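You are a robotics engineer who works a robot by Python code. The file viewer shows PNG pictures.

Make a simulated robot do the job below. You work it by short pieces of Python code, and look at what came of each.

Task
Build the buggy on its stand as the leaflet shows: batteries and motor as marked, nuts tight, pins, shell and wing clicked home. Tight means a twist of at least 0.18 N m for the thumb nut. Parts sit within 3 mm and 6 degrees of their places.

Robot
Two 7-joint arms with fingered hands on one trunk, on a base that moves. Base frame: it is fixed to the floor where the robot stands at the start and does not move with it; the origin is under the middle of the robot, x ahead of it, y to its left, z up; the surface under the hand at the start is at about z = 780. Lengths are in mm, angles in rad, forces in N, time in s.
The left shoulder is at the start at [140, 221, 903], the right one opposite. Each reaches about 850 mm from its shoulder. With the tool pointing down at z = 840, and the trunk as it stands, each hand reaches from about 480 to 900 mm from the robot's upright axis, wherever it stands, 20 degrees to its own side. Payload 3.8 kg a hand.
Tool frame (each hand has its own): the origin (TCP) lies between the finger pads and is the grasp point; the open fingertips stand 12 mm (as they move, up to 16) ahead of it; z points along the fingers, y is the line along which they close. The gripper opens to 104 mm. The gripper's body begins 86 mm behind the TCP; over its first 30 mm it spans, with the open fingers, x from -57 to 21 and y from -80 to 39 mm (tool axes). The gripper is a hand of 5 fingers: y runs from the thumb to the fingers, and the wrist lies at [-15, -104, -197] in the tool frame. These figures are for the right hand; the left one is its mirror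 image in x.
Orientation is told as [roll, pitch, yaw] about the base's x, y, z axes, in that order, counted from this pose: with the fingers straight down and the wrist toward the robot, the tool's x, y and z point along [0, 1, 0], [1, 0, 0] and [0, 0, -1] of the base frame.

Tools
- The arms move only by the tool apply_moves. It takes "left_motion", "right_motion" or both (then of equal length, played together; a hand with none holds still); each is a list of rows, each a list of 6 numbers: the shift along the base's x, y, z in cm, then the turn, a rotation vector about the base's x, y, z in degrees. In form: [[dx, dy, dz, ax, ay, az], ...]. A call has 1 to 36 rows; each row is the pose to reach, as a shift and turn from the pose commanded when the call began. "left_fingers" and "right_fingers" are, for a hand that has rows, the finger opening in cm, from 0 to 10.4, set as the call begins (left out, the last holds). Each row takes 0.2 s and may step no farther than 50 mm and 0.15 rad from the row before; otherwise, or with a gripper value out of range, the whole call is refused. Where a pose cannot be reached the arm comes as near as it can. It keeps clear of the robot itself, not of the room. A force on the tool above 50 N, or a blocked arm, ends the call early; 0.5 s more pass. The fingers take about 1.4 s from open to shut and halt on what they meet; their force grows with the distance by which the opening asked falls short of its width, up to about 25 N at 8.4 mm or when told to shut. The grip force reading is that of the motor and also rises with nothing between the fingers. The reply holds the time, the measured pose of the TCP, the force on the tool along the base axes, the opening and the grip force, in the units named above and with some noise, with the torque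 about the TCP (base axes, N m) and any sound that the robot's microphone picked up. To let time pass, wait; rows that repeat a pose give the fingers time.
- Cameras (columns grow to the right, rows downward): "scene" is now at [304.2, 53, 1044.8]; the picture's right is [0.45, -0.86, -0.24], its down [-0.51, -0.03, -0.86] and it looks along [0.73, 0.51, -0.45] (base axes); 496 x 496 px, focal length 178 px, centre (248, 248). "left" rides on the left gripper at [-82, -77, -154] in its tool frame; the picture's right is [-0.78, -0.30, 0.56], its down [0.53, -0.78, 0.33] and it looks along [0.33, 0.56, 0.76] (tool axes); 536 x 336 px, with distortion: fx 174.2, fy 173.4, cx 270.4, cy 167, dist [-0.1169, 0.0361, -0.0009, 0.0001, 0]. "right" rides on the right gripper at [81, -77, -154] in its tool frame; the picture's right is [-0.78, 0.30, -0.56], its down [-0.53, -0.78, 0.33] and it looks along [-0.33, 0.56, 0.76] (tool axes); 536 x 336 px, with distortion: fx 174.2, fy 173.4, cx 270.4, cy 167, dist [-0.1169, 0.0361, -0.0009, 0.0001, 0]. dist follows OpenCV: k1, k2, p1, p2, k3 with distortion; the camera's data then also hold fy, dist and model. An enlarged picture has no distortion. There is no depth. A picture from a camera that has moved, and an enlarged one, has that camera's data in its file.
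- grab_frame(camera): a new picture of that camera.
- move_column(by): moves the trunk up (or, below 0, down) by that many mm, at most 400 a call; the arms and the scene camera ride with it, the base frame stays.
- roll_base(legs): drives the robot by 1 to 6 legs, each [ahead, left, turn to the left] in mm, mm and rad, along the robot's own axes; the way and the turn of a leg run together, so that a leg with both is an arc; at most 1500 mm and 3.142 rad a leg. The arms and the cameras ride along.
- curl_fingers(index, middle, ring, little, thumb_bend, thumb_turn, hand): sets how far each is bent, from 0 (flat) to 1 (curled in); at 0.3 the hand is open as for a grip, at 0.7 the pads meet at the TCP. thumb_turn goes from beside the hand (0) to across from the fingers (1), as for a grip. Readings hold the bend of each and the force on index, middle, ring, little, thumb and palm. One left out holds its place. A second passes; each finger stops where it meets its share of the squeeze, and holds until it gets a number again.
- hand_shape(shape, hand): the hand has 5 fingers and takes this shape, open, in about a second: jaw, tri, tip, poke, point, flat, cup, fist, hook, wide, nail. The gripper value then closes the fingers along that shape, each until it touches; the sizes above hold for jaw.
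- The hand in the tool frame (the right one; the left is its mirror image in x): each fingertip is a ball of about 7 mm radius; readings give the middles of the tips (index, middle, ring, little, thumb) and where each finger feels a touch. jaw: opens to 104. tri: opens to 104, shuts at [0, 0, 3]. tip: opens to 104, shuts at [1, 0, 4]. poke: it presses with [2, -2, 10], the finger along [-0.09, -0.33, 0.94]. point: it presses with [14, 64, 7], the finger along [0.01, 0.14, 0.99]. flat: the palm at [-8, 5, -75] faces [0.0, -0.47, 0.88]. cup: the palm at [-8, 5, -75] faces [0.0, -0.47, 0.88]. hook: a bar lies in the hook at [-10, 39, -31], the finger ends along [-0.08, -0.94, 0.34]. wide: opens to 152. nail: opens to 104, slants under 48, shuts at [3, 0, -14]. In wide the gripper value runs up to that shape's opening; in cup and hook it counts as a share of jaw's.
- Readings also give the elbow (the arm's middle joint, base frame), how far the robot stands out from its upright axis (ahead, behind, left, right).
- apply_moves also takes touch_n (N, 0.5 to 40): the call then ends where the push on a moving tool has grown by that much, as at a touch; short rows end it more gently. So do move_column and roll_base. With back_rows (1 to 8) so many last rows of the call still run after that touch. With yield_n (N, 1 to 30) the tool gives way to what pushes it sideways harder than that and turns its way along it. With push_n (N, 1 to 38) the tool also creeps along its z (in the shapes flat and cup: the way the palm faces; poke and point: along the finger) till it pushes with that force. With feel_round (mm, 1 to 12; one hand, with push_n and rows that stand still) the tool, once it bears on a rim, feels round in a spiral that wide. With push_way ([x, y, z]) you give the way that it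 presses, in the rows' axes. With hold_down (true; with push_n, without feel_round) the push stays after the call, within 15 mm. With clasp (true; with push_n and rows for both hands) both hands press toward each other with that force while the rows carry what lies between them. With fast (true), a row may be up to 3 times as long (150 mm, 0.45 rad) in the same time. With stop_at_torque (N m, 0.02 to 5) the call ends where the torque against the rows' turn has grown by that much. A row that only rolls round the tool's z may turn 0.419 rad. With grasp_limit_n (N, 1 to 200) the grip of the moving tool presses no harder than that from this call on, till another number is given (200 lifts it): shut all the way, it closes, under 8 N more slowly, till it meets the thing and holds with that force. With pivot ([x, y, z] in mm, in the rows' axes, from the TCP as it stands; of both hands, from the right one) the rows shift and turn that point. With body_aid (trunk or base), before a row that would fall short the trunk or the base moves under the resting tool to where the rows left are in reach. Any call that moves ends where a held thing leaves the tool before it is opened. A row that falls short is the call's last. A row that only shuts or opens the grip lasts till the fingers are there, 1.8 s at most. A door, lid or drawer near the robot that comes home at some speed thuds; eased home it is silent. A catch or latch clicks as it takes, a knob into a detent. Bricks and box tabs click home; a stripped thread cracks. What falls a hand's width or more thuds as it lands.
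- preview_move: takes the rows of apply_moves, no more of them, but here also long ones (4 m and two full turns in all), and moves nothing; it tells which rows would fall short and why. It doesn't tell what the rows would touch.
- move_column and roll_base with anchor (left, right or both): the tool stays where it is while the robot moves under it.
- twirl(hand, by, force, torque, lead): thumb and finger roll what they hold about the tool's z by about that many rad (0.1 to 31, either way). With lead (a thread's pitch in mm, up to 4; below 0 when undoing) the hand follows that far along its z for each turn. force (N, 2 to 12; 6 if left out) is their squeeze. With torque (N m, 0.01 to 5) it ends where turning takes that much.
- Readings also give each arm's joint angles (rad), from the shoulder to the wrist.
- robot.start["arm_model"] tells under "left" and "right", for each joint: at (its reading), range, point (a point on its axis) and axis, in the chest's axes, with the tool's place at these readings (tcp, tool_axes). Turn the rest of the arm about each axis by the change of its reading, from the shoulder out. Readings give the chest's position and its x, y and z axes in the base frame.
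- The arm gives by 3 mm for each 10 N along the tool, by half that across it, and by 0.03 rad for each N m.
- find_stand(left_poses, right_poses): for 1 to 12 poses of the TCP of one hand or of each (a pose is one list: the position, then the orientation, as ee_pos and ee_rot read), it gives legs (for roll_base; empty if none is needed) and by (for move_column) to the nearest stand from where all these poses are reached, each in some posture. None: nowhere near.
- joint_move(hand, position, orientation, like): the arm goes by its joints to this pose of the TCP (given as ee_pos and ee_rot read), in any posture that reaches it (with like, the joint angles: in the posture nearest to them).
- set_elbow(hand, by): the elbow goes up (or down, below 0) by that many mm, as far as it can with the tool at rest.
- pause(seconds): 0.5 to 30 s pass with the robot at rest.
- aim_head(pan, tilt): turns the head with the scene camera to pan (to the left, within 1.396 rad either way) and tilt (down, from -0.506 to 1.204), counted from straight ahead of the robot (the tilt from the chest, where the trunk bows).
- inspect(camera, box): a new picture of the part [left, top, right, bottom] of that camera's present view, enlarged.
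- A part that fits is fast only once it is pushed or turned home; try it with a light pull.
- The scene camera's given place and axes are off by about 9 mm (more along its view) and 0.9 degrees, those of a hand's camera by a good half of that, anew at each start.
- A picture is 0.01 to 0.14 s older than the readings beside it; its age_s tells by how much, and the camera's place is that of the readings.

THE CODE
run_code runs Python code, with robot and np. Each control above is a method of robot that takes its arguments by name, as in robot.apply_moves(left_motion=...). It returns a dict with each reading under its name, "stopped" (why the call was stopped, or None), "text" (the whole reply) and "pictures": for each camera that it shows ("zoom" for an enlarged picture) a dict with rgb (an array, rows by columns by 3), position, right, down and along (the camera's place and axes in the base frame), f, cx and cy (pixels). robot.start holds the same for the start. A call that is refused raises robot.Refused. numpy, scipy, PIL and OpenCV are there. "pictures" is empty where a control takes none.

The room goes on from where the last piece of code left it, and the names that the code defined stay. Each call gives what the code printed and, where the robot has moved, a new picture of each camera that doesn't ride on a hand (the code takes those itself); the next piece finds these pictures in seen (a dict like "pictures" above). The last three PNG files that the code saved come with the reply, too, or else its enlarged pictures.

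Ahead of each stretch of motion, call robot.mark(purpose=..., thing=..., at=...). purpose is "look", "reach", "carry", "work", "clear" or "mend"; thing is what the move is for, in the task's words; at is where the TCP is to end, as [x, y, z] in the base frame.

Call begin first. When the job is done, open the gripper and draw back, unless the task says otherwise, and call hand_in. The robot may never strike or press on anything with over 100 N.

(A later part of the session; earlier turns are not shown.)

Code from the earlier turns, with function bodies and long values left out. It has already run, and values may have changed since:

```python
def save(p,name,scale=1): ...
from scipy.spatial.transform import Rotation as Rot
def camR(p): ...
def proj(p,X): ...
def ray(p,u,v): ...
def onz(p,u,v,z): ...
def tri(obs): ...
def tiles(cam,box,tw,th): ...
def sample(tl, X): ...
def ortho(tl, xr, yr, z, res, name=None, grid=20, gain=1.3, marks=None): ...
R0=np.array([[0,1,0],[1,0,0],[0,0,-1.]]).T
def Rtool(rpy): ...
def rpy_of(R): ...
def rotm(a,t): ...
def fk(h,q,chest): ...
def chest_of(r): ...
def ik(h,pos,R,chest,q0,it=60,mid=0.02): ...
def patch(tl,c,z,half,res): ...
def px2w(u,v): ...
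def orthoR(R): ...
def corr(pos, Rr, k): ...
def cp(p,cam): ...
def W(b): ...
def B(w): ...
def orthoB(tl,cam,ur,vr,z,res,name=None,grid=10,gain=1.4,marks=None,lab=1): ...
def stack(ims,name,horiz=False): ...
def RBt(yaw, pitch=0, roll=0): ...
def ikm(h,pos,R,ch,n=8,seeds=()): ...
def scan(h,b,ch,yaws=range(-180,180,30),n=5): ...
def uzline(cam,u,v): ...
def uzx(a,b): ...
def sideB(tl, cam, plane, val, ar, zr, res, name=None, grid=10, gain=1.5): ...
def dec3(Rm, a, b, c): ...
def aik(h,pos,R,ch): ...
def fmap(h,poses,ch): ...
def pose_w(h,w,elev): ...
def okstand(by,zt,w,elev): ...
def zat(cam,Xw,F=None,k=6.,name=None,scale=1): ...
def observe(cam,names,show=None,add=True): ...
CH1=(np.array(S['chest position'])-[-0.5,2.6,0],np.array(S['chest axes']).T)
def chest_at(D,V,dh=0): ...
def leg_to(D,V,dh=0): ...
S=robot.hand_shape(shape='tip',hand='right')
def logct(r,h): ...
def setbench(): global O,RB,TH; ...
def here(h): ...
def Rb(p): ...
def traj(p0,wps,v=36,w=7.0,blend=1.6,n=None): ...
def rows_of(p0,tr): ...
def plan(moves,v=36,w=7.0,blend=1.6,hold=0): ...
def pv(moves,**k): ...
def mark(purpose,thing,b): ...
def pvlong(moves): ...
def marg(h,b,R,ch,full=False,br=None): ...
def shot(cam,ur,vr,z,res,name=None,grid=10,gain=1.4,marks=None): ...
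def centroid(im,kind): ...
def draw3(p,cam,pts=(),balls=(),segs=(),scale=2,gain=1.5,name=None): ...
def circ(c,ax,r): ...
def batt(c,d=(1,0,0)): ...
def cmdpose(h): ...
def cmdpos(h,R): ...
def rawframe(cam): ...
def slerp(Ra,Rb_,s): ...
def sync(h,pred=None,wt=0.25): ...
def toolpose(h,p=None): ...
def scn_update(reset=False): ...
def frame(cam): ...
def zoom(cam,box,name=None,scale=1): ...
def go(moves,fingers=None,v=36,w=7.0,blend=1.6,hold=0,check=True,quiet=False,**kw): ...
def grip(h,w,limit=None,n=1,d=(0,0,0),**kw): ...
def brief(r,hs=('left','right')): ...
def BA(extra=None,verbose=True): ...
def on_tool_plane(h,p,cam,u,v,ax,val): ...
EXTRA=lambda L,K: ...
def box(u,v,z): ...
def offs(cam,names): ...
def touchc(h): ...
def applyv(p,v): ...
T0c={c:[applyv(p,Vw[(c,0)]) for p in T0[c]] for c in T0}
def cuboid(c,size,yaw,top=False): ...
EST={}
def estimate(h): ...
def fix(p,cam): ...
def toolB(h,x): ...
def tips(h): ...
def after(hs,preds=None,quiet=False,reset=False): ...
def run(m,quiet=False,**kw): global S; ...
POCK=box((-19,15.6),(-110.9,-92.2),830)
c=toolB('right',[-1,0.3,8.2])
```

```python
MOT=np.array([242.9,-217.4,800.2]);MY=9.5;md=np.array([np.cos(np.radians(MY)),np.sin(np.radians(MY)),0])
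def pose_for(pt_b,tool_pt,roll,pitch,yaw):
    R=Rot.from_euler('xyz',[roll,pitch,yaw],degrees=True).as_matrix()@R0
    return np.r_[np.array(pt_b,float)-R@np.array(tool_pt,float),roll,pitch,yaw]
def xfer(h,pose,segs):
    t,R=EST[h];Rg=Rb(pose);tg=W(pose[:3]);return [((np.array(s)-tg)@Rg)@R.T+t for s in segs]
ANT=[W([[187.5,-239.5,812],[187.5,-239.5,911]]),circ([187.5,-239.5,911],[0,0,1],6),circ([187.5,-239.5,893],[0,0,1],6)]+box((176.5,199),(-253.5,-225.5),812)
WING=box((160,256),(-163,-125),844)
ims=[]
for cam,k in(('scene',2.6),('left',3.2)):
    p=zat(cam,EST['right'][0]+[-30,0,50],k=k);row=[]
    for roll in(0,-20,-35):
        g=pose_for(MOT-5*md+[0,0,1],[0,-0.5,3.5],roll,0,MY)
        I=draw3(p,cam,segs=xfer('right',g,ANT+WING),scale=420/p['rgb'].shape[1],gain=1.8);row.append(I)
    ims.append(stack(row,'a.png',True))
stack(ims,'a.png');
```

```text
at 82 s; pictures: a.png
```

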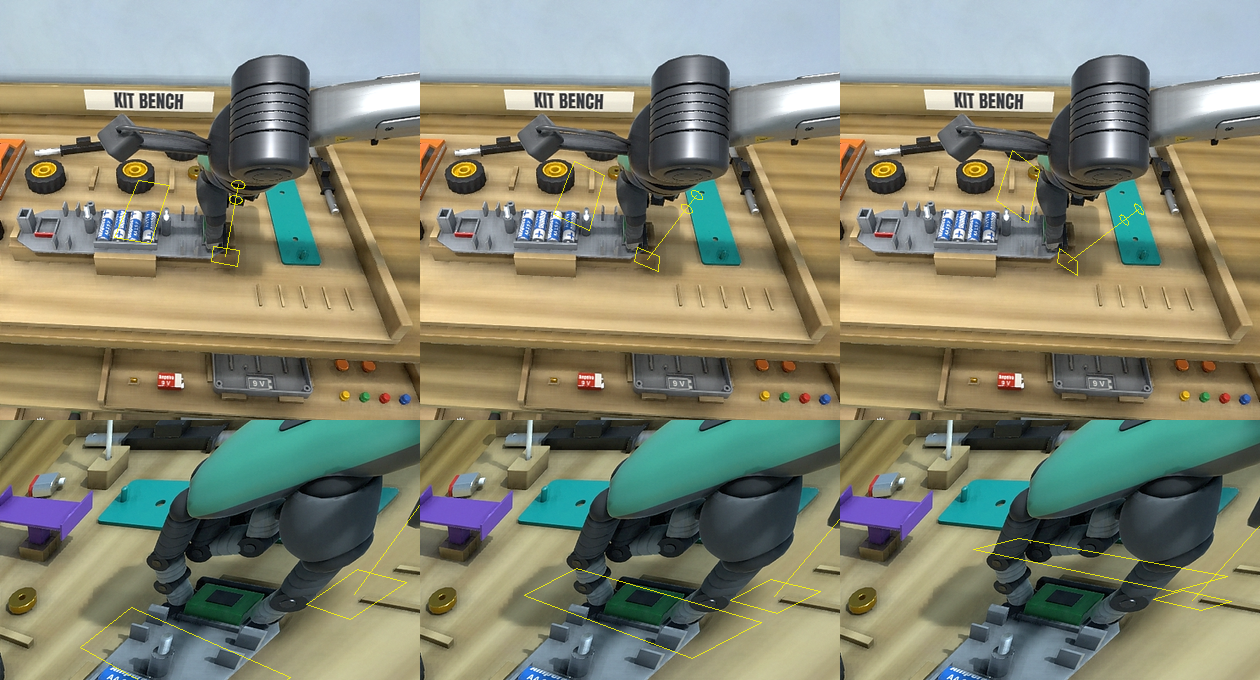

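```python
GM=pose_for(MOT-5*md+[0,0,1.8],[0,-0.5,3.3],-28,0,MY);print(GM)
def back(p,d):
    q=np.array(p,float);q[:3]-=d*(RB.T@Rb(p))[:,2];return q
mark('reach','motor',GM)
go({'right':[[-2,-100,885,0,0,0],[110,-130,905,-18,0,5],back(GM,95),back(GM,30)]},fingers={'right':46})
def motor(c,yaw):
    c=np.array(c,float);Rz=Rot.from_euler('z',yaw,degrees=True).as_matrix()
    o=np.array([[5.5,7.4],[10,2.8],[10,-2.8],[5.5,-7.4],[-5.5,-7.4],[-10,-2.8],[-10,2.8],[-5.5,7.4],[5.5,7.4]])
    return [W(c+np.c_[np.full(9,x),o]@Rz.T) for x in(12.5,-12.5)]+[circ(c+Rz@[-22.7,0,0],Rz[:,0],2.8)]
draw3(zat('right',W(MOT+[-8,0,8]),k=4.5),'right',balls=[(x,7) for x in tips('right')],segs=motor(MOT,MY),scale=1.7,name='a.png')
draw3(zat('scene',W(MOT+[-20,0,50]),k=5),'scene',segs=motor(MOT,MY),scale=1.3,name='b.png');
```

```text
[ 238.20601377 -216.61470519  804.91372706  -28.            0.            9.5       ]
t 84.9 stopped=None
 right B[237.7, -204.5, 830.2] F[-0.3, -0.3, 0.6] T[-0.02, 0.04, -0.01] w44.0 g0.0 ff[0.0, 0.0, 0.0, 0.0, 0.1] q[1.9, 0.1, -2.0, 0.7, -1.9, 1.0, -2.6]
  cmd right [235.6, -202.6, 831.3, -27.9, -0.0, 9.4] est-cmd [1.4, -0.8, -0.5] tips [-0.1, 30.5, 3.4] [-0.3, -30.4, 3.1]
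at 85 s; pictures: scene, a.png, b.png
```

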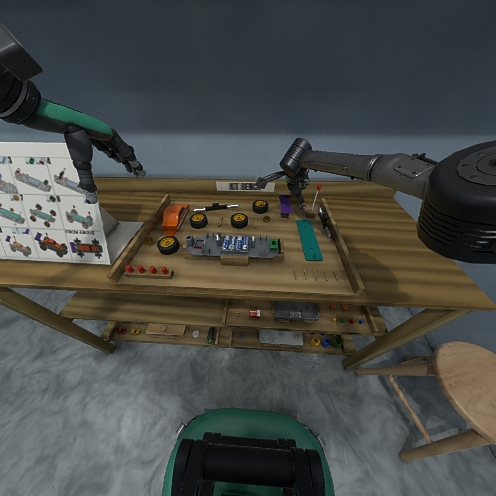

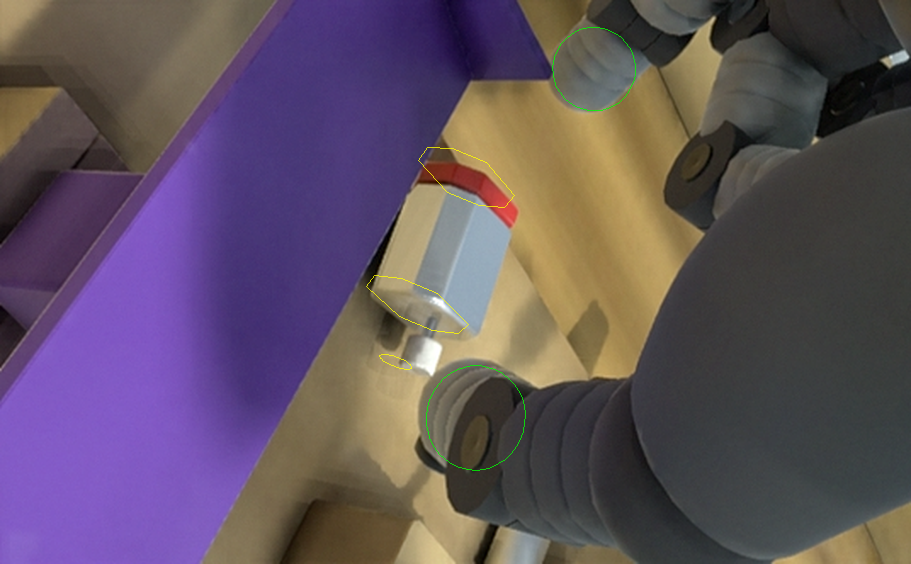

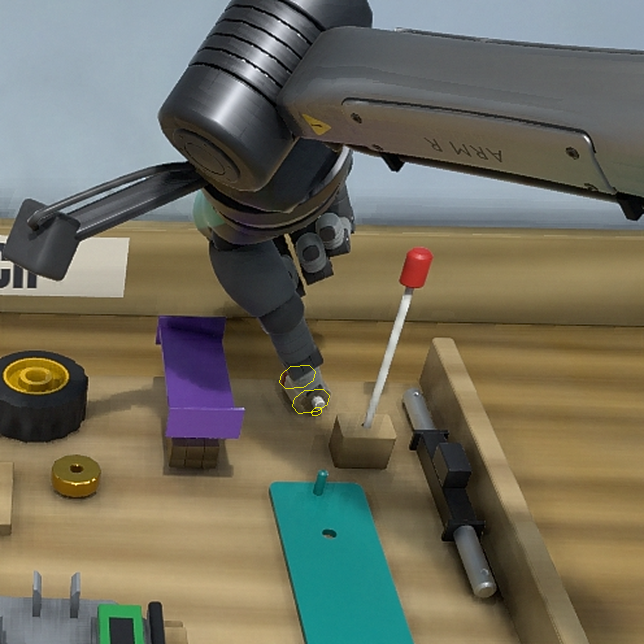

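```python
def triB(obs):
    # obs: (picture (uncorrected), cam, point in bench coords on any plane)
    A=np.zeros((3,3));b=np.zeros(3);L=[]
    for p,cam,P in obs:
        o=B(cp(p,cam)['position']);d=np.array(P,float)-o;d/=np.linalg.norm(d);M=np.eye(3)-np.outer(d,d);A+=M;b+=M@o;L.append((M,o))
    X=np.linalg.solve(A,b);return X.round(1),[round(float(np.linalg.norm(M@(X-o))),1) for M,o in L]
t0=lambda c:T0c[c][0]
print('pinion',triB([(t0('right'),'right',[218.6,-222.5,807.5]),(t0('left'),'left',[218.3,-218.5,807.5]),(t0('scene'),'scene',[212.5,-222.3,807.5])]))
a=shot('right',[205,270],[-245,-195],807.3,9,grid=5);b=orthoB(T0c['right'],'right',[205,270],[-245,-195],807.3,9,grid=5);stack([a,b],'a.png',True)
print(B(cp(frame('right'),'right')['position']),B(cp(t0('right'),'right')['position']))
```

```text
pinion (array([ 222.9, -222.7,  802.2]), [0.6, 0.6, 0.4])
[133.93975881 -69.14467186 932.26188603] [-106.73134394 -189.70248967 1290.60901287]
at 85 s; pictures: a.png
```

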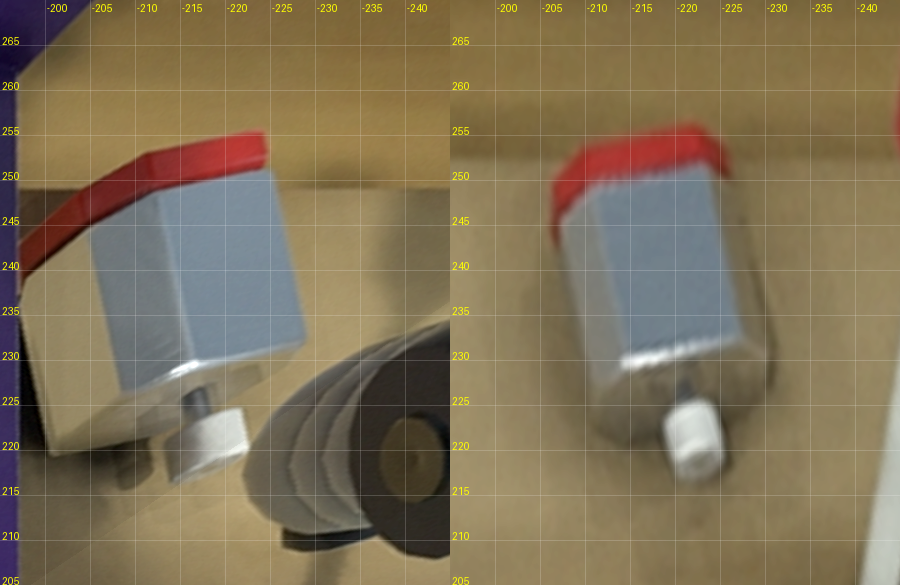

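```python
MOT=np.array([242.4,-218.2,800.4]);MY=10.4
def motor(c,yaw):
    c=np.array(c,float);Rz=Rot.from_euler('z',yaw,degrees=True).as_matrix()
    o=np.array([[6,7.6],[10,3.4],[10,-3.4],[6,-7.6],[-6,-7.6],[-10,-3.4],[-10,3.4],[-6,7.6],[6,7.6]])
    return [W(c+np.c_[np.full(9,x),o]@Rz.T) for x in(12.3,-12.3)]+[circ(c+Rz@[-19.9,0,1.8],Rz[:,0],3)]
GM=pose_for([237.4,-219.1,802.7],[0,0,3.3],-28,0,MY);print(GM)
go({'right':[GM]},v=12)
draw3(zat('right',W(MOT+[-4,0,3]),k=6),'right',balls=[(x,7) for x in tips('right')],segs=motor(MOT,MY),scale=1.7,name='a.png');print([B(x).round(1) for x in tips('right')])
```

```text
[ 237.1203296  -217.57619584  805.61372706  -28.            0.           10.4       ]
t 86.3 stopped=None
 right B[236.0, -216.6, 806.8] F[0.6, 0.5, 1.2] T[-0.0, 0.08, -0.02] w44.0 g0.1 ff[0.0, 0.1, 0.0, 0.0, 1.5] q[1.9, 0.2, -2.0, 0.8, -2.0, 0.9, -2.6]
 right_touch: [-, -, -, -, [0.5, -35.9, 7.4]]
  cmd right [237.0, -217.5, 805.5, -28.0, 0.0, 10.4] est-cmd [-0.6, 0.1, 0.7] tips [-0.1, 30.5, 3.4] [-0.2, -30.4, 2.9]
[array([ 266.8, -213.6,  803.4]), array([ 206.8, -224.3,  803.7])]
at 86 s; pictures: scene, a.png
```

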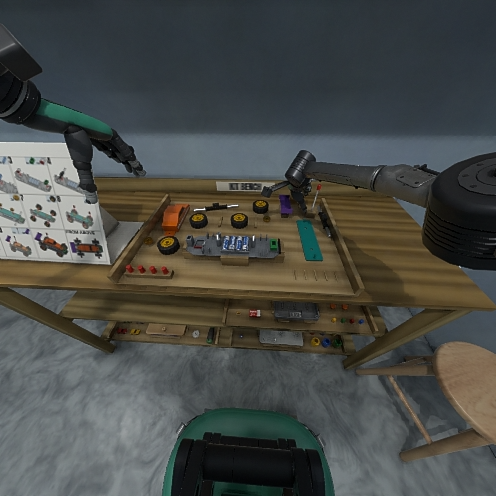

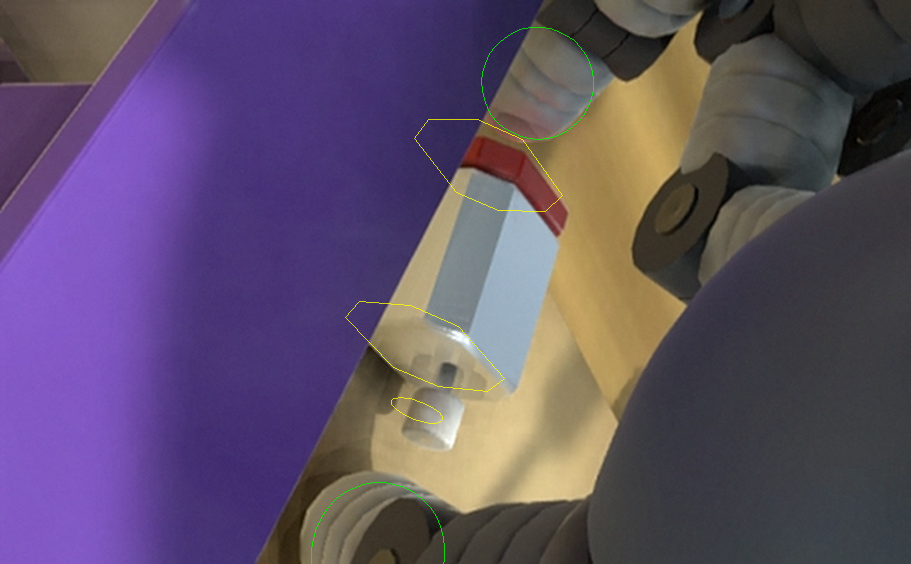

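```python
BLK=box((176.5,199),(-253.5,-225.5),812)
a=draw3(zat('scene',W(MOT+[-15,0,8]),k=14),'scene',balls=[(x,7) for x in tips('right')],segs=motor(MOT,MY)+BLK,scale=1.2)
b=draw3(zat('left',W(MOT+[-15,0,8]),k=12),'left',balls=[(x,7) for x in tips('right')],segs=motor(MOT,MY)+BLK,scale=1.2)
stack([a,b],'a.png',True)
draw3(zat('right',W(MOT+[-20,0,3]),k=3.5),'right',balls=[(x,7) for x in tips('right')],segs=motor(MOT,MY)+BLK,scale=1.5,name='b.png');
```

```text
at 86 s; pictures: a.png, b.png
```

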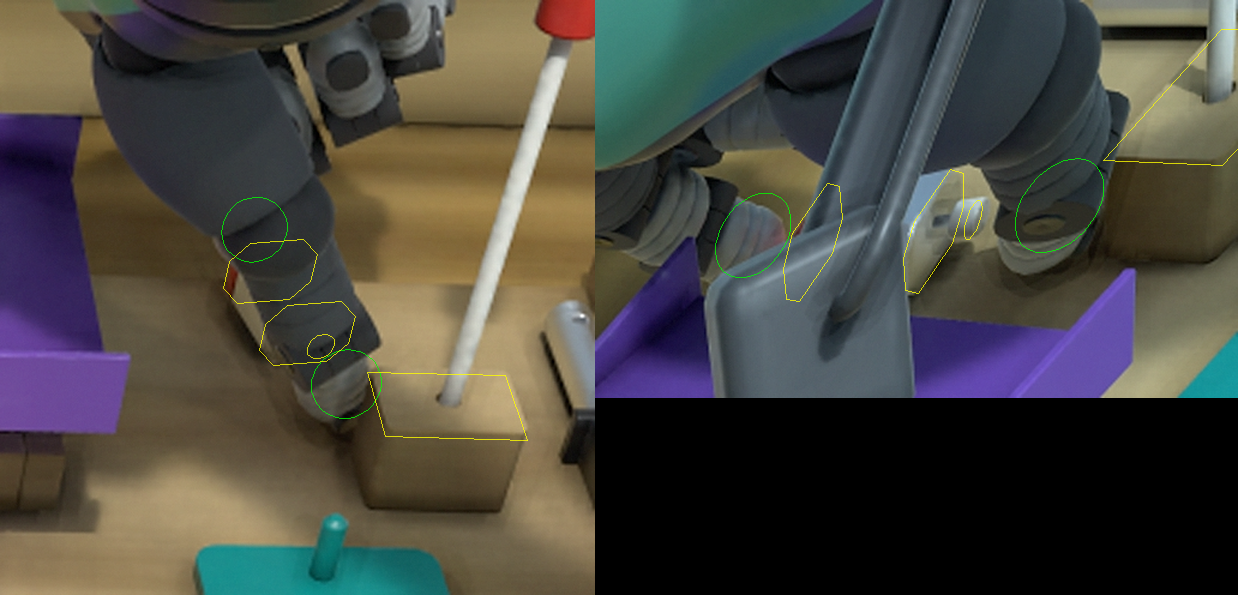

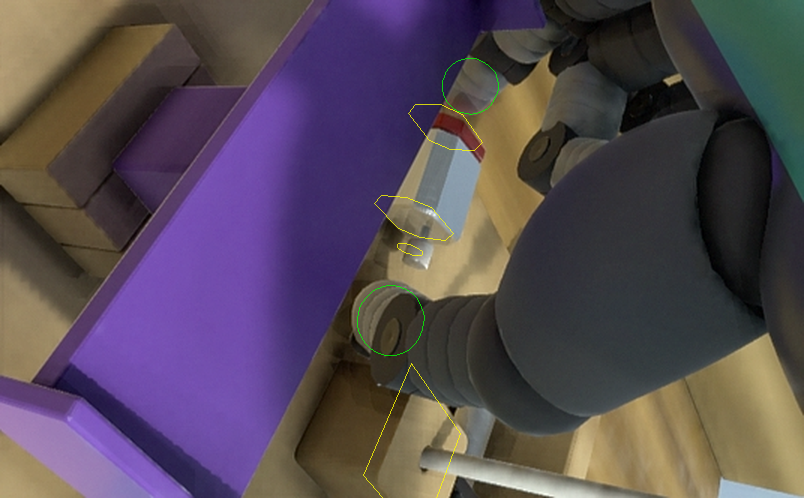

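```python
grip('right',37,d=(0.7,-1.8,0.3),n=2)
a=draw3(zat('scene',W(MOT+[-15,0,8]),k=14),'scene',balls=[(x,7) for x in tips('right')],segs=motor(MOT,MY)+BLK,scale=1.0)
b=draw3(zat('right',W(MOT+[-4,0,3]),k=6),'right',balls=[(x,7) for x in tips('right')],segs=motor(MOT,MY)+[tips('right')],scale=1.5)
stack([a,b],'a.png',True);print([B(x).round(1) for x in tips('right')])
```

```text
t 87.1 stopped=None
 right B[237.4, -218.7, 806.6] F[0.7, -0.6, 1.7] T[0.03, 0.01, 0.04] w34.6 g0.1 ff[0.0, 0.1, 0.0, 0.0, 0.7] q[1.9, 0.2, -2.0, 0.8, -2.0, 0.9, -2.6]
 right_touch: [-, -, -, -, [2.9, -28.1, 12.0]]
  cmd right [237.8, -219.2, 805.8, -28.0, -0.0, 10.4] est-cmd [0.0, -0.0, -0.1] tips [0.1, 23.7, 3.6] [-0.6, -25.0, 3.2]
[array([ 261.5, -216.6,  802.5]), array([ 213.6, -225.6,  803.1])]
at 87 s; pictures: scene, a.png
```

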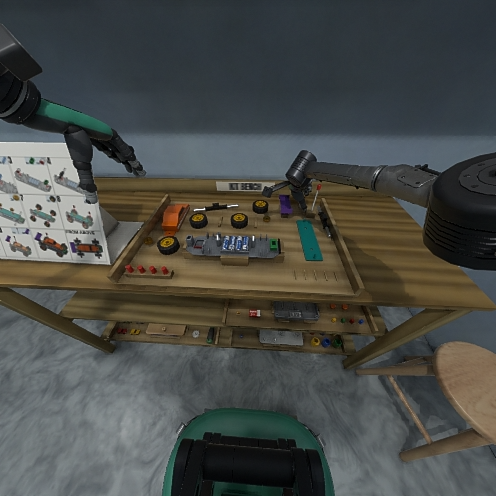

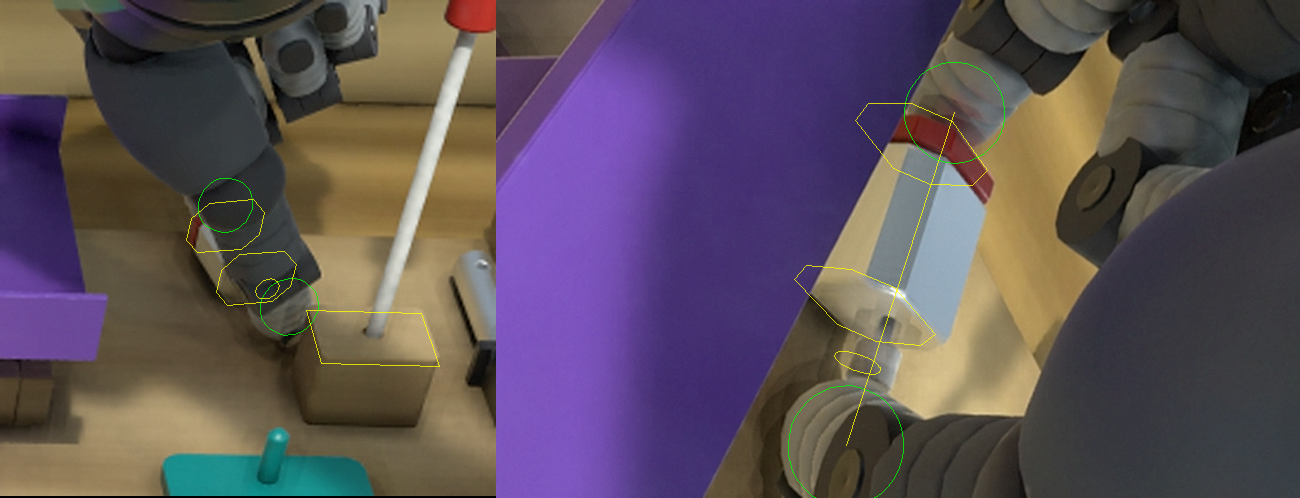

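```python
grip('right',0,limit=8,n=2,d=(0,0,0.5))
assert S['right_finger forces'][4]>3
mark('carry','motor',[-2,100,840])
p=here('right');go({'right':[p+[0,0,3,0,0,0],back(p,28)]},v=10)
draw3(zat('right',W(toolB('right',[0,0,3])),k=6),'right',balls=[(x,7) for x in tips('right')],segs=[tips('right')],scale=1.5,name='a.png');
```

```text
t 88.4 stopped=None
 right B[237.0, -219.5, 805.5] F[0.4, 0.2, -0.5] T[-0.01, 0.0, 0.03] w28.3 g3.6 ff[4.4, 0.0, 0.0, 0.1, 4.2] q[1.9, 0.2, -2.0, 0.8, -2.0, 0.9, -2.6]
 right_touch: [[-0.3, 17.5, 4.7], -, -, -, [0.1, -16.3, 3.1]]
  cmd right [237.7, -219.2, 806.4, -27.9, -0.1, 10.3] est-cmd [-0.5, -0.0, -0.6] tips [0.1, 22.7, 4.2] [-0.9, -22.4, 2.9]
t 90.0 stopped=None
 right B[234.9, -205.8, 832.0] F[0.2, -0.5, 0.1] T[0.05, -0.05, -0.02] w28.4 g3.4 ff[3.9, 0.0, 0.1, 0.1, 3.8] q[2.0, 0.2, -2.0, 0.8, -1.9, 1.0, -2.6]
 right_touch: [[-0.5, 16.3, 4.2], -, -, -, [-1.3, -17.0, 3.6]]
  cmd right [235.2, -206.3, 831.1, -27.9, -0.1, 10.3] est-cmd [-0.1, -0.1, 0.1] tips [0.1, 22.7, 4.2] [-0.9, -22.4, 2.9]
at 90 s; pictures: scene, a.png
```

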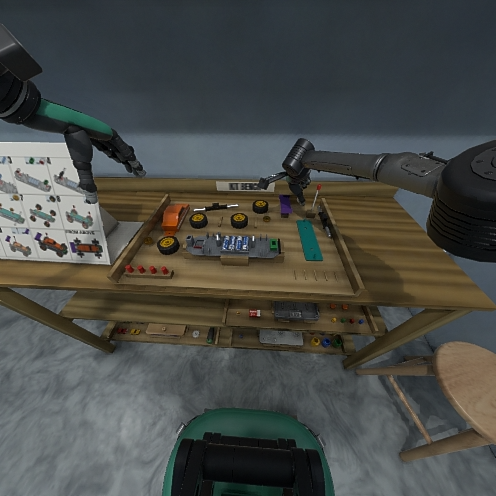

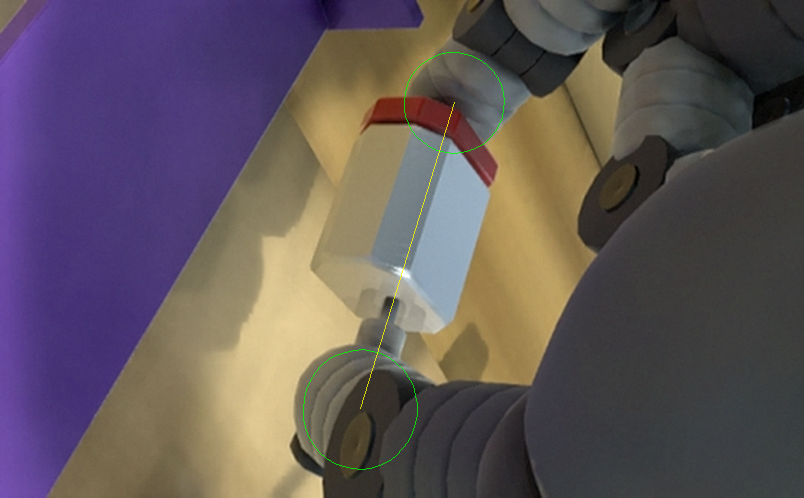

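```python
CH1=(np.array([45.5,-1,1066.]),CH1[1])
PR=[([-6,100,838],(-180,0,-28)),([-6,100,880],(-180,0,-28)),([-10,-40,890],(-90,0,-28)),([-10,30,890],(-135,0,-28)),([157,-277,815],(0,0,0)),([0,-75,845],(0,0,0)),([70,-214,803],(-90,0,0)),([40,-100,890],(-45,0,0)),([0,0,860],(0,0,0)),([154,-87,803],(0,0,0)),([0,-47,880],(0,0,0))]
PL=[([219,98,815],(-78,0,0)),([219,98,815],(12,0,0)),([0,75,845],(0,0,0)),([0,75,845],(-90,0,0)),([29,273,803],(-30,0,0)),([0,47,880],(-30,0,0))]
for D in(480,500,520):
  for V in(-40,-10,20):
    ch=chest_at(D,V);print(D,'%4d'%V,' '.join('%5.2f'%marg('right',b,RBt(*y),ch) for b,y in PR),'|',' '.join('%5.2f'%marg('left',b,RBt(*y),ch) for b,y in PL))
print(S['stands out'],B(list(S['robot x, y, heading'][:2])+[0]),S['chest position'])
```

```text
480  -40  0.42  0.42  0.07  0.00  0.78  0.33  0.34  0.47  0.50  0.71  0.39 |  0.56  0.86  0.20  0.62  0.49  0.26
480  -10  0.51  0.51  0.10  0.06  0.70  0.27  0.32  0.46  0.42  0.71  0.32 |  0.57  0.83  0.24  0.62  0.45  0.29
480   20  0.58  0.55  0.13  0.10  0.65  0.23  0.34  0.45  0.36  0.71  0.27 |  0.55  0.79  0.29  0.64  0.41  0.33
500  -40  0.36  0.36  0.02 -0.14  0.73  0.39  0.34  0.48  0.56  0.73  0.45 | -1.00  0.88  0.27  0.71  0.57  0.33
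500  -10  0.46  0.45  0.08 -0.03  0.69  0.34  0.33  0.45  0.49  0.73  0.39 | -1.00  0.82  0.31  0.71  0.52  0.36
500   20  0.51  0.50  0.10  0.02  0.60  0.30  0.35  0.47  0.42  0.74  0.34 | -1.00  0.74  0.35  0.73  0.49  0.40
520  -40  0.26  0.27 -0.03 -1.00  0.71  0.46  0.35  0.49  0.63  0.76  0.52 | -1.00  0.83  0.35  0.80  0.65  0.41
520  -10  0.39  0.38  0.03 -0.24  0.64  0.41  0.33  0.46  0.56  0.76  0.46 | -1.00  0.75  0.38  0.80  0.60  0.44
520   20  0.46  0.43  0.06 -0.08  0.57  0.37  0.35  0.48  0.49  0.76  0.41 | -1.00  0.67  0.43  0.82  0.57  0.47
[824.0, 351.0, 551.0, 341.0] [-544.72506587  -52.79336338    1.27307908] [63.5, 134.2, 1062.5]
at 90 s; pictures: none, as the robot has not moved
```

```python
p=here('right')
go({'right':[back(p,65),[130,-145,912,-28,0,0],[-30,-190,900,-28,0,-80],[-50,-150,900,-28,0,-140],[-55,-80,898,-28,0,-180]]},w=7.5)
def drive(D,V,dh=0,**k):
    global S
    xs=POSE_B;S['robot x, y, heading']=list(np.mean(xs[-4:],0)) if xs else S['robot x, y, heading']
    L=leg_to(D,V,dh);S=robot.roll_base(legs=[L],**k);POSE_B.clear();POSE_B.append(S['robot x, y, heading']);after(['left','right'],reset=True)
    print(L,B(list(S['robot x, y, heading'][:2])+[0]).round(0),np.degrees(S['robot x, y, heading'][2]-TH).round(1))
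POSE_B=[]
assert S['right_finger forces'][4]>2
drive(495,-10)
```

```text
NOT MOVED: ['right hand would fall short: row 29, 30, 31 (row 29: joint 3, 7 at its end (1 is at the shoulder); short by 3.0 mm and 1.885 rad; another posture of the arm reaches the last pose; with body_aid the robot looks for a place from which the rows are in reach)']
Traceback (most recent call last):
  File "code65", line 3, in <module>
    go({'right':[back(p,65),[130,-145,912,-28,0,0],[-30,-190,900,-28,0,-80],[-50,-150,900,-28,0,-140],[-55,-80,898,-28,0,-180]]},w=7.5)
    ~~^^^^^^^^^^^^^^^^^^^^^^^^^^^^^^^^^^^^^^^^^^^^^^^^^^^^^^^^^^^^^^^^^^^^^^^^^^^^^^^^^^^^^^^^^^^^^^^^^^^^^^^^^^^^^^^^^^^^^^^^^^^^^^^^^
  File "code33", line 53, in go
    if 'would fall short' in t: print('NOT MOVED:',[l for l in t.split('\n') if 'fingertips' not in l]);raise RuntimeError('short')
                                                                                                        ^^^^^^^^^^^^^^^^^^^^^^^^^^^
RuntimeError: short
at 90 s; pictures: scene
```

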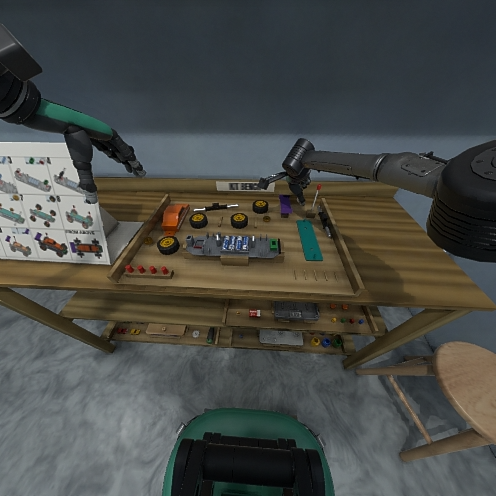

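```python
def rows_of(p0,tr):
    Ra=Rb(p0);out=[];prev=np.zeros(3)
    for p in tr:
        r=Rot.from_matrix(Rb(p)@Ra.T).as_rotvec();a=np.linalg.norm(r)
        if a>1e-6:
            r2=r*(a-2*np.pi)/a
            if np.linalg.norm(r2-prev)<np.linalg.norm(r-prev): r=r2
        prev=r;out.append([float(x) for x in np.r_[(W(p[:3])-W(p0[:3]))/10,np.degrees(r)]])
    return out
def drive(D,V,dh=0,**k):
    global S
    L=leg_to(D,V,dh);S=robot.roll_base(legs=[L],**k);after(['left','right'],reset=True)
    print(L,B(list(S['robot x, y, heading'][:2])+[0]).round(0),np.degrees(S['robot x, y, heading'][2]-TH).round(1))
p=here('right')
go({'right':[back(p,65),[130,-145,912,-28,0,0],[-30,-190,900,-28,0,-80],[-50,-150,900,-28,0,-140],[-55,-80,898,-28,0,-180]]},w=7.5)
assert S['right_finger forces'][4]>2
drive(495,-10)
```

```text
t 96.7 stopped=None
 right B[-55.7, -80.6, 897.9] F[-0.5, 0.1, 0.5] T[-0.01, 0.0, 0.02] w29.6 g3.6 ff[4.1, 0.0, 0.0, 0.0, 4.2] q[2.3, 0.4, -2.2, 1.3, -0.3, 1.5, 0.5]
 right_touch: [[-0.1, 17.4, 3.9], -, -, -, [-0.2, -17.2, 3.2]]
  cmd right [-54.7, -80.0, 898.2, -28.1, -0.0, -180.0] est-cmd [-0.9, -0.9, -0.3] tips [0.1, 22.7, 4.2] [0.2, -22.5, 3.0]
t 98.1 stopped=None
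 left B[29.0, 266.9, 1007.7] F[0.4, 0.0, 0.3] T[-0.02, 0.0, 0.01] w103.7 g0.0 ff[0.0, 0.0, 0.0, 0.0, 0.0] q[0.1, 2.1, 0.5, 2.0, 1.9, -1.0, 0.4]
 right B[-6.8, -34.7, 897.0] F[0.0, 0.1, -0.3] T[0.02, -0.02, -0.02] w29.5 g3.4 ff[3.6, 0.0, 0.0, 0.1, 3.6] q[2.3, 0.4, -2.2, 1.3, -0.3, 1.5, 0.5]
 right_touch: [[-0.5, 16.8, 3.6], -, -, -, [-1.6, -17.3, 2.8]]
  cmd left [28.5, 264.8, 1008.2, 0.2, 0.2, -15.2] est-cmd [0.5, 1.0, -0.3] tips [-5.6, 58.2, 3.3] [0.4, -59.1, 1.4]
  cmd right [-7.0, -35.7, 898.3, -28.1, -0.2, -179.7] est-cmd [0.2, 0.1, -0.7] tips [0.1, 22.7, 4.2] [-1.1, -22.7, 2.9]
[49.7209263945932, 42.79817305534655, 0.00019345597512226975] [-498.  -11.    1.] 0.1
at 98 s; pictures: scene
```

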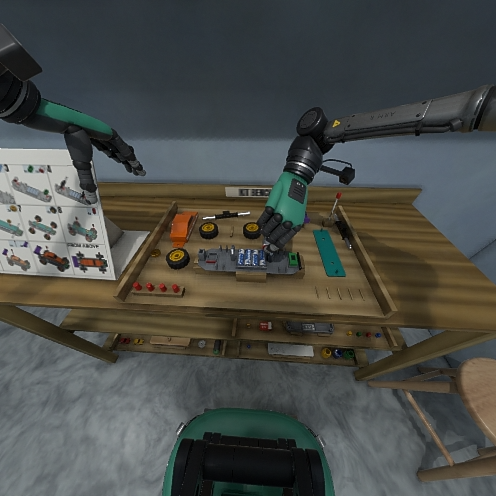

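```python
PM=pose_for([1.9,100.2,845],[-0.4,0,3.3],-28,0,-180);print(PM)
go({'right':[[1.9,85,893,-28,0,-180],PM+[0,0,20,0,0,0],PM]},v=30)
MP=box((-14.7,10.8),(89.7,110.7),831)
c=toolB('right',[-0.4,0,3.3])+[-3.8,0,-1.8];print(c)
segs=motor(c,180)+MP
a=draw3(zat('right',W(c-[0,0,5]),k=6),'right',segs=segs,scale=1.2)
b=draw3(zat('left',W(c-[0,0,5]),k=9),'left',segs=segs,scale=1.2)
stack([a,b],'a.png',True)
draw3(zat('scene',W(c-[0,0,5]),k=14),'scene',segs=segs,scale=1.3,name='b.png');
```

```text
[   1.9          98.29756481  847.72593843  -28.            0.         -180.        ]
t 100.0 stopped=None
 right B[1.3, 97.7, 847.0] F[0.6, -0.0, -1.0] T[-0.05, -0.03, -0.01] w29.6 g2.9 ff[3.5, 0.0, 0.0, 0.0, 3.7] q[2.1, 0.0, -2.1, 1.0, -0.3, 1.5, 0.5]
 right_touch: [[0.0, 16.7, 4.5], -, -, -, [-1.5, -17.2, 3.0]]
  cmd right [1.9, 98.3, 847.7, -28.0, 0.0, -180.0] est-cmd [-0.0, -0.7, -0.7] tips [0.1, 22.7, 4.2] [-1.1, -22.7, 2.9]
[ -1.90704964  99.44353458 842.47683896]
at 100 s; pictures: scene, a.png, b.png
```

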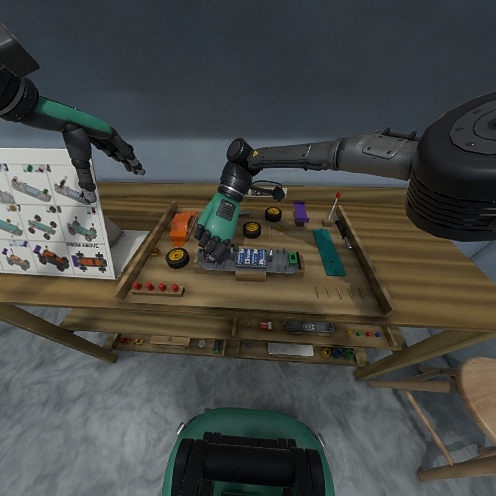

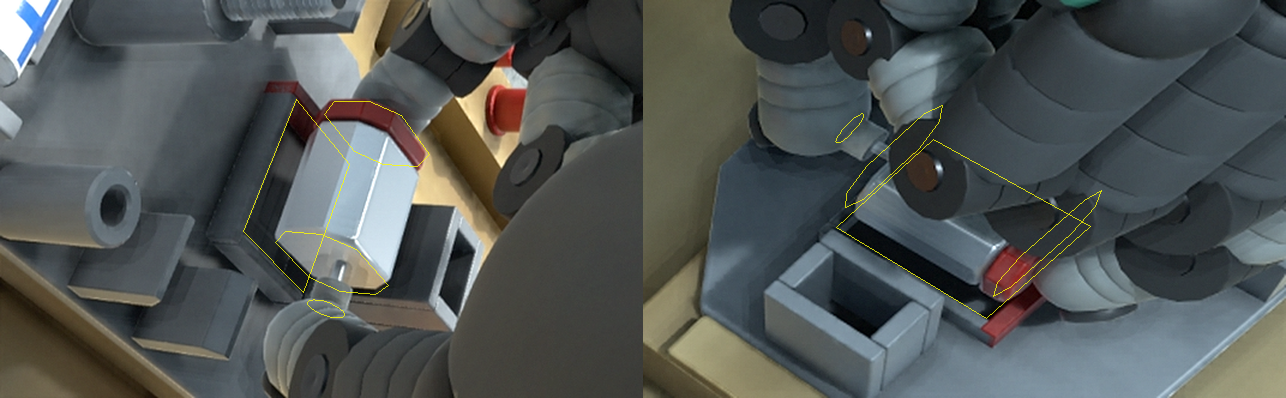

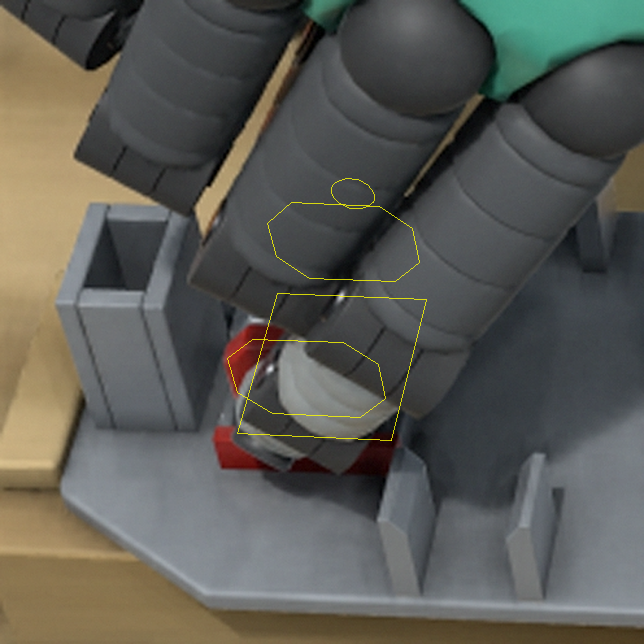

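```python
p=here('right')
go({'right':[p+[0,1.3,-3,0,0,0],p+[0,1.3,-12,0,0,0]]},v=2,blend=0.5,touch_n=1.8)
c=toolB('right',[-0.4,0,3.3])+[-3.8,-0.7,-1.3];print(c)
segs=motor(c,180)+MP
a=draw3(zat('right',W(c),k=8),'right',segs=MP,scale=1.2)
b=draw3(zat('left',W(c),k=12),'left',scale=1.2)
stack([a,b],'a.png',True)
```

```text
t 101.5 stopped=stopped in row 5 (right hand): the force on the tool changed by as much as was asked; the commanded pose now lies on the row's line, as far along as the tool got
 right B[1.5, 99.6, 842.1] F[-0.1, 0.3, 0.4] T[-0.01, -0.04, 0.01] w29.5 g3.7 ff[3.7, 0.1, 0.0, 0.1, 3.8] q[2.0, -0.0, -2.1, 1.0, -0.3, 1.5, 0.5]
 right_touch: [[0.0, 16.9, 4.6], -, -, -, [-1.1, -16.6, 3.4]] | stopped in row 5 (right hand): the force on the tool changed by as much as was asked; the commanded pose now lies on the row's line, as far along as the tool got
  cmd right [2.0, 99.5, 843.1, -28.0, 0.0, -180.1] est-cmd [-0.2, -0.7, -0.5] tips [0.1, 22.7, 4.2] [-1.1, -22.7, 2.9]
[ -2.05806897 100.07224206 838.54126806]
at 102 s; pictures: scene, a.png
```

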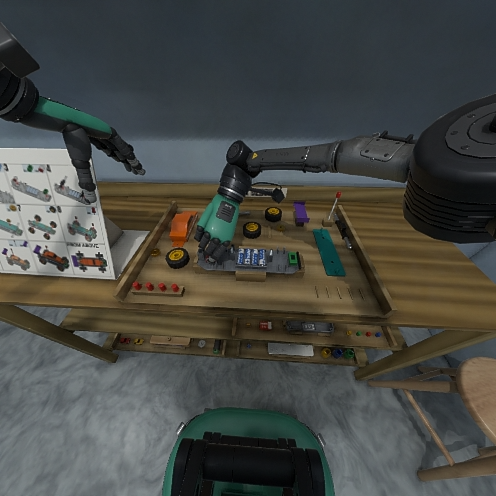

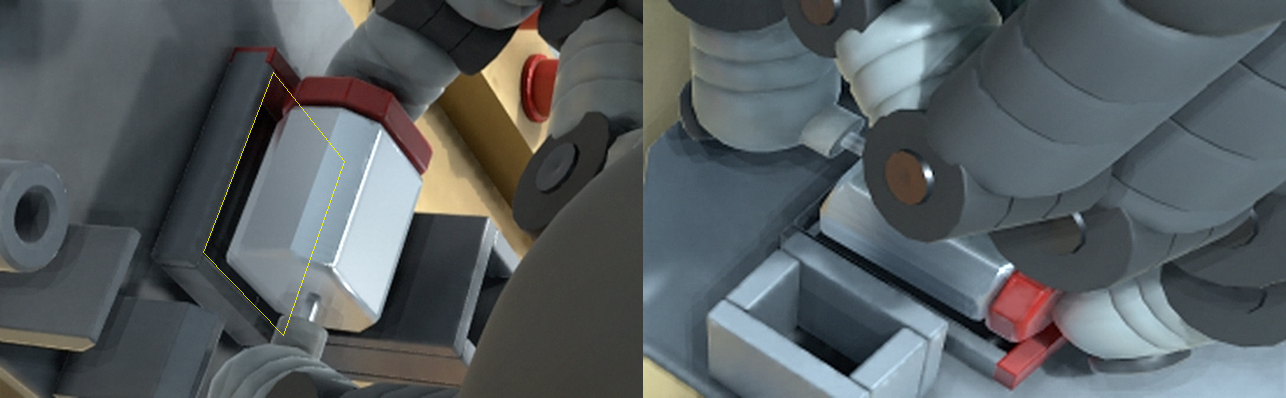

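```python
stack([shot(c,[-25,22],[80,125],831,13,grid=5,gain=1.8) for c in('right','left')],'a.png',True);
```

```text
at 102 s; pictures: a.png
```

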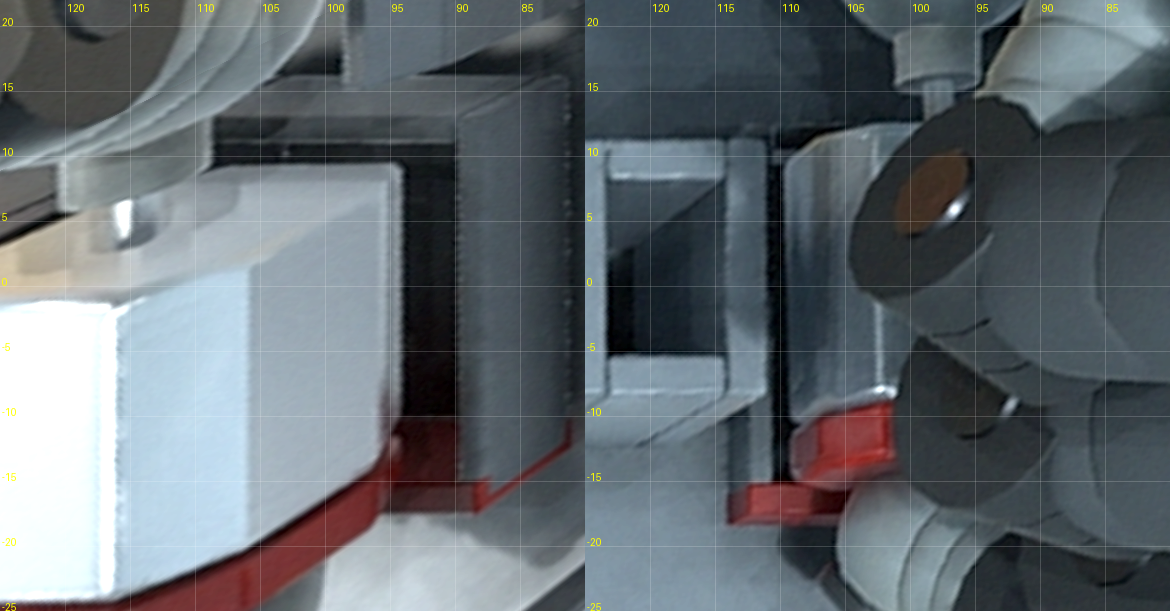

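```python
p=here('right')
go({'right':[p+[1.1,0,0.4,0,0,0],p+[1.1,0,-8,0,0,0]]},v=1.5,blend=0.5,touch_n=1.8)
c=toolB('right',[-0.4,0,3.3])+[-3.8,-0.7,-1.3];print(c)
a=draw3(zat('right',W(c),k=8),'right',segs=MP,scale=1.2)
b=draw3(zat('left',W(c),k=12),'left',scale=1.2)
stack([a,b],'a.png',True)
```

```text
t 103.3 stopped=stopped in row 6 (right hand): the force on the tool changed by as much as was asked; the commanded pose now lies on the row's line, as far along as the tool got
 right B[2.8, 100.6, 839.9] F[-0.8, -0.5, 1.3] T[-0.01, 0.03, 0.02] w28.5 g4.3 ff[5.2, 0.1, 0.0, 0.0, 4.3] q[2.0, -0.0, -2.1, 1.0, -0.3, 1.5, 0.5]
 right_touch: [[0.1, 17.5, 4.8], -, -, -, [-0.1, -17.2, 3.7]] | stopped in row 6 (right hand): the force on the tool changed by as much as was asked; the commanded pose now lies on the row's line, as far along as the tool got
  cmd right [2.8, 99.5, 839.4, -28.0, 0.0, -180.1] est-cmd [-0.2, 0.0, -0.2] tips [0.1, 22.7, 4.2] [0.0, -23.3, 3.1]
[ -1.2253651  100.76933622 835.18845277]
at 103 s; pictures: scene, a.png
```

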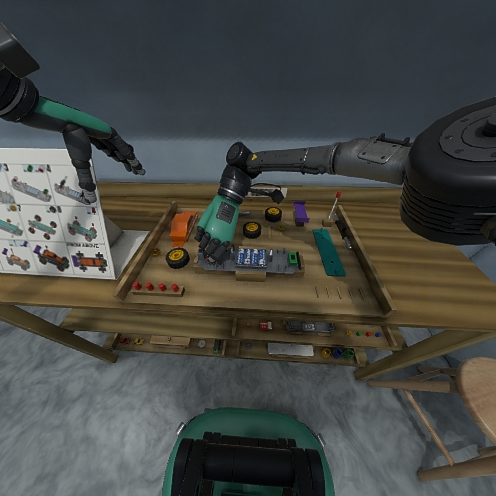

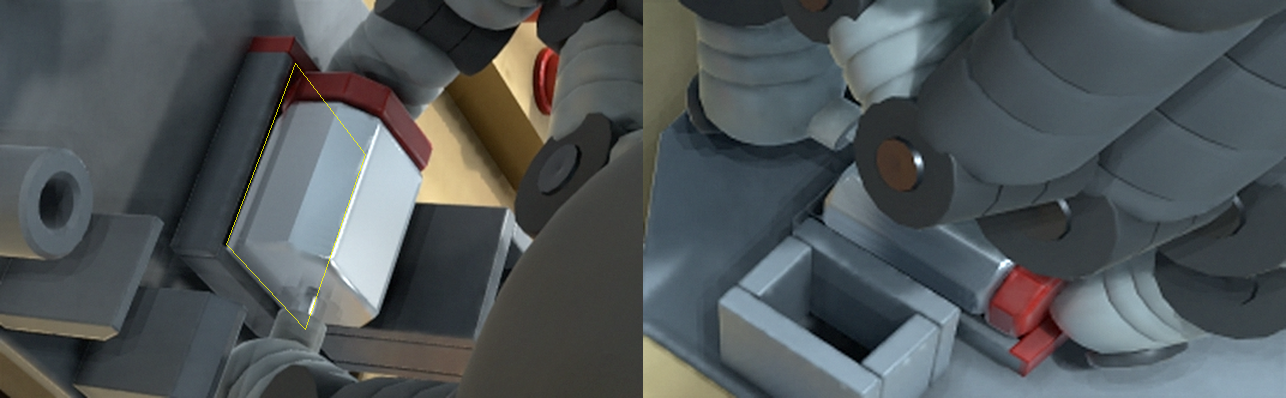

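```python
mark('clear','motor',[3,90,870])
grip('right',39,d=(0,0,0.4),quiet=True)
draw3(zat('right',W([-2,100,833]),k=7),'right',segs=motor([-1.9,100.2,833.1],180),scale=1.2,name='a.png')
stack([orthoB(T0c[c],c,[190,250],[10,190],803.5,6) for c in('left','right')],'b.png')
stack([sideB(T0c['scene'],'scene','v',-276,[60,250],[785,835],5.6),orthoB(T0c['right'],'right',[65,250],[-300,-250],803.5,5.8).rotate(-90,expand=True),orthoB(T0c['left'],'left',[65,250],[-300,-250],803.5,5.8).rotate(-90,expand=True)],'c.png');
```

```text
at 105 s; pictures: scene, a.png, b.png, c.png
```

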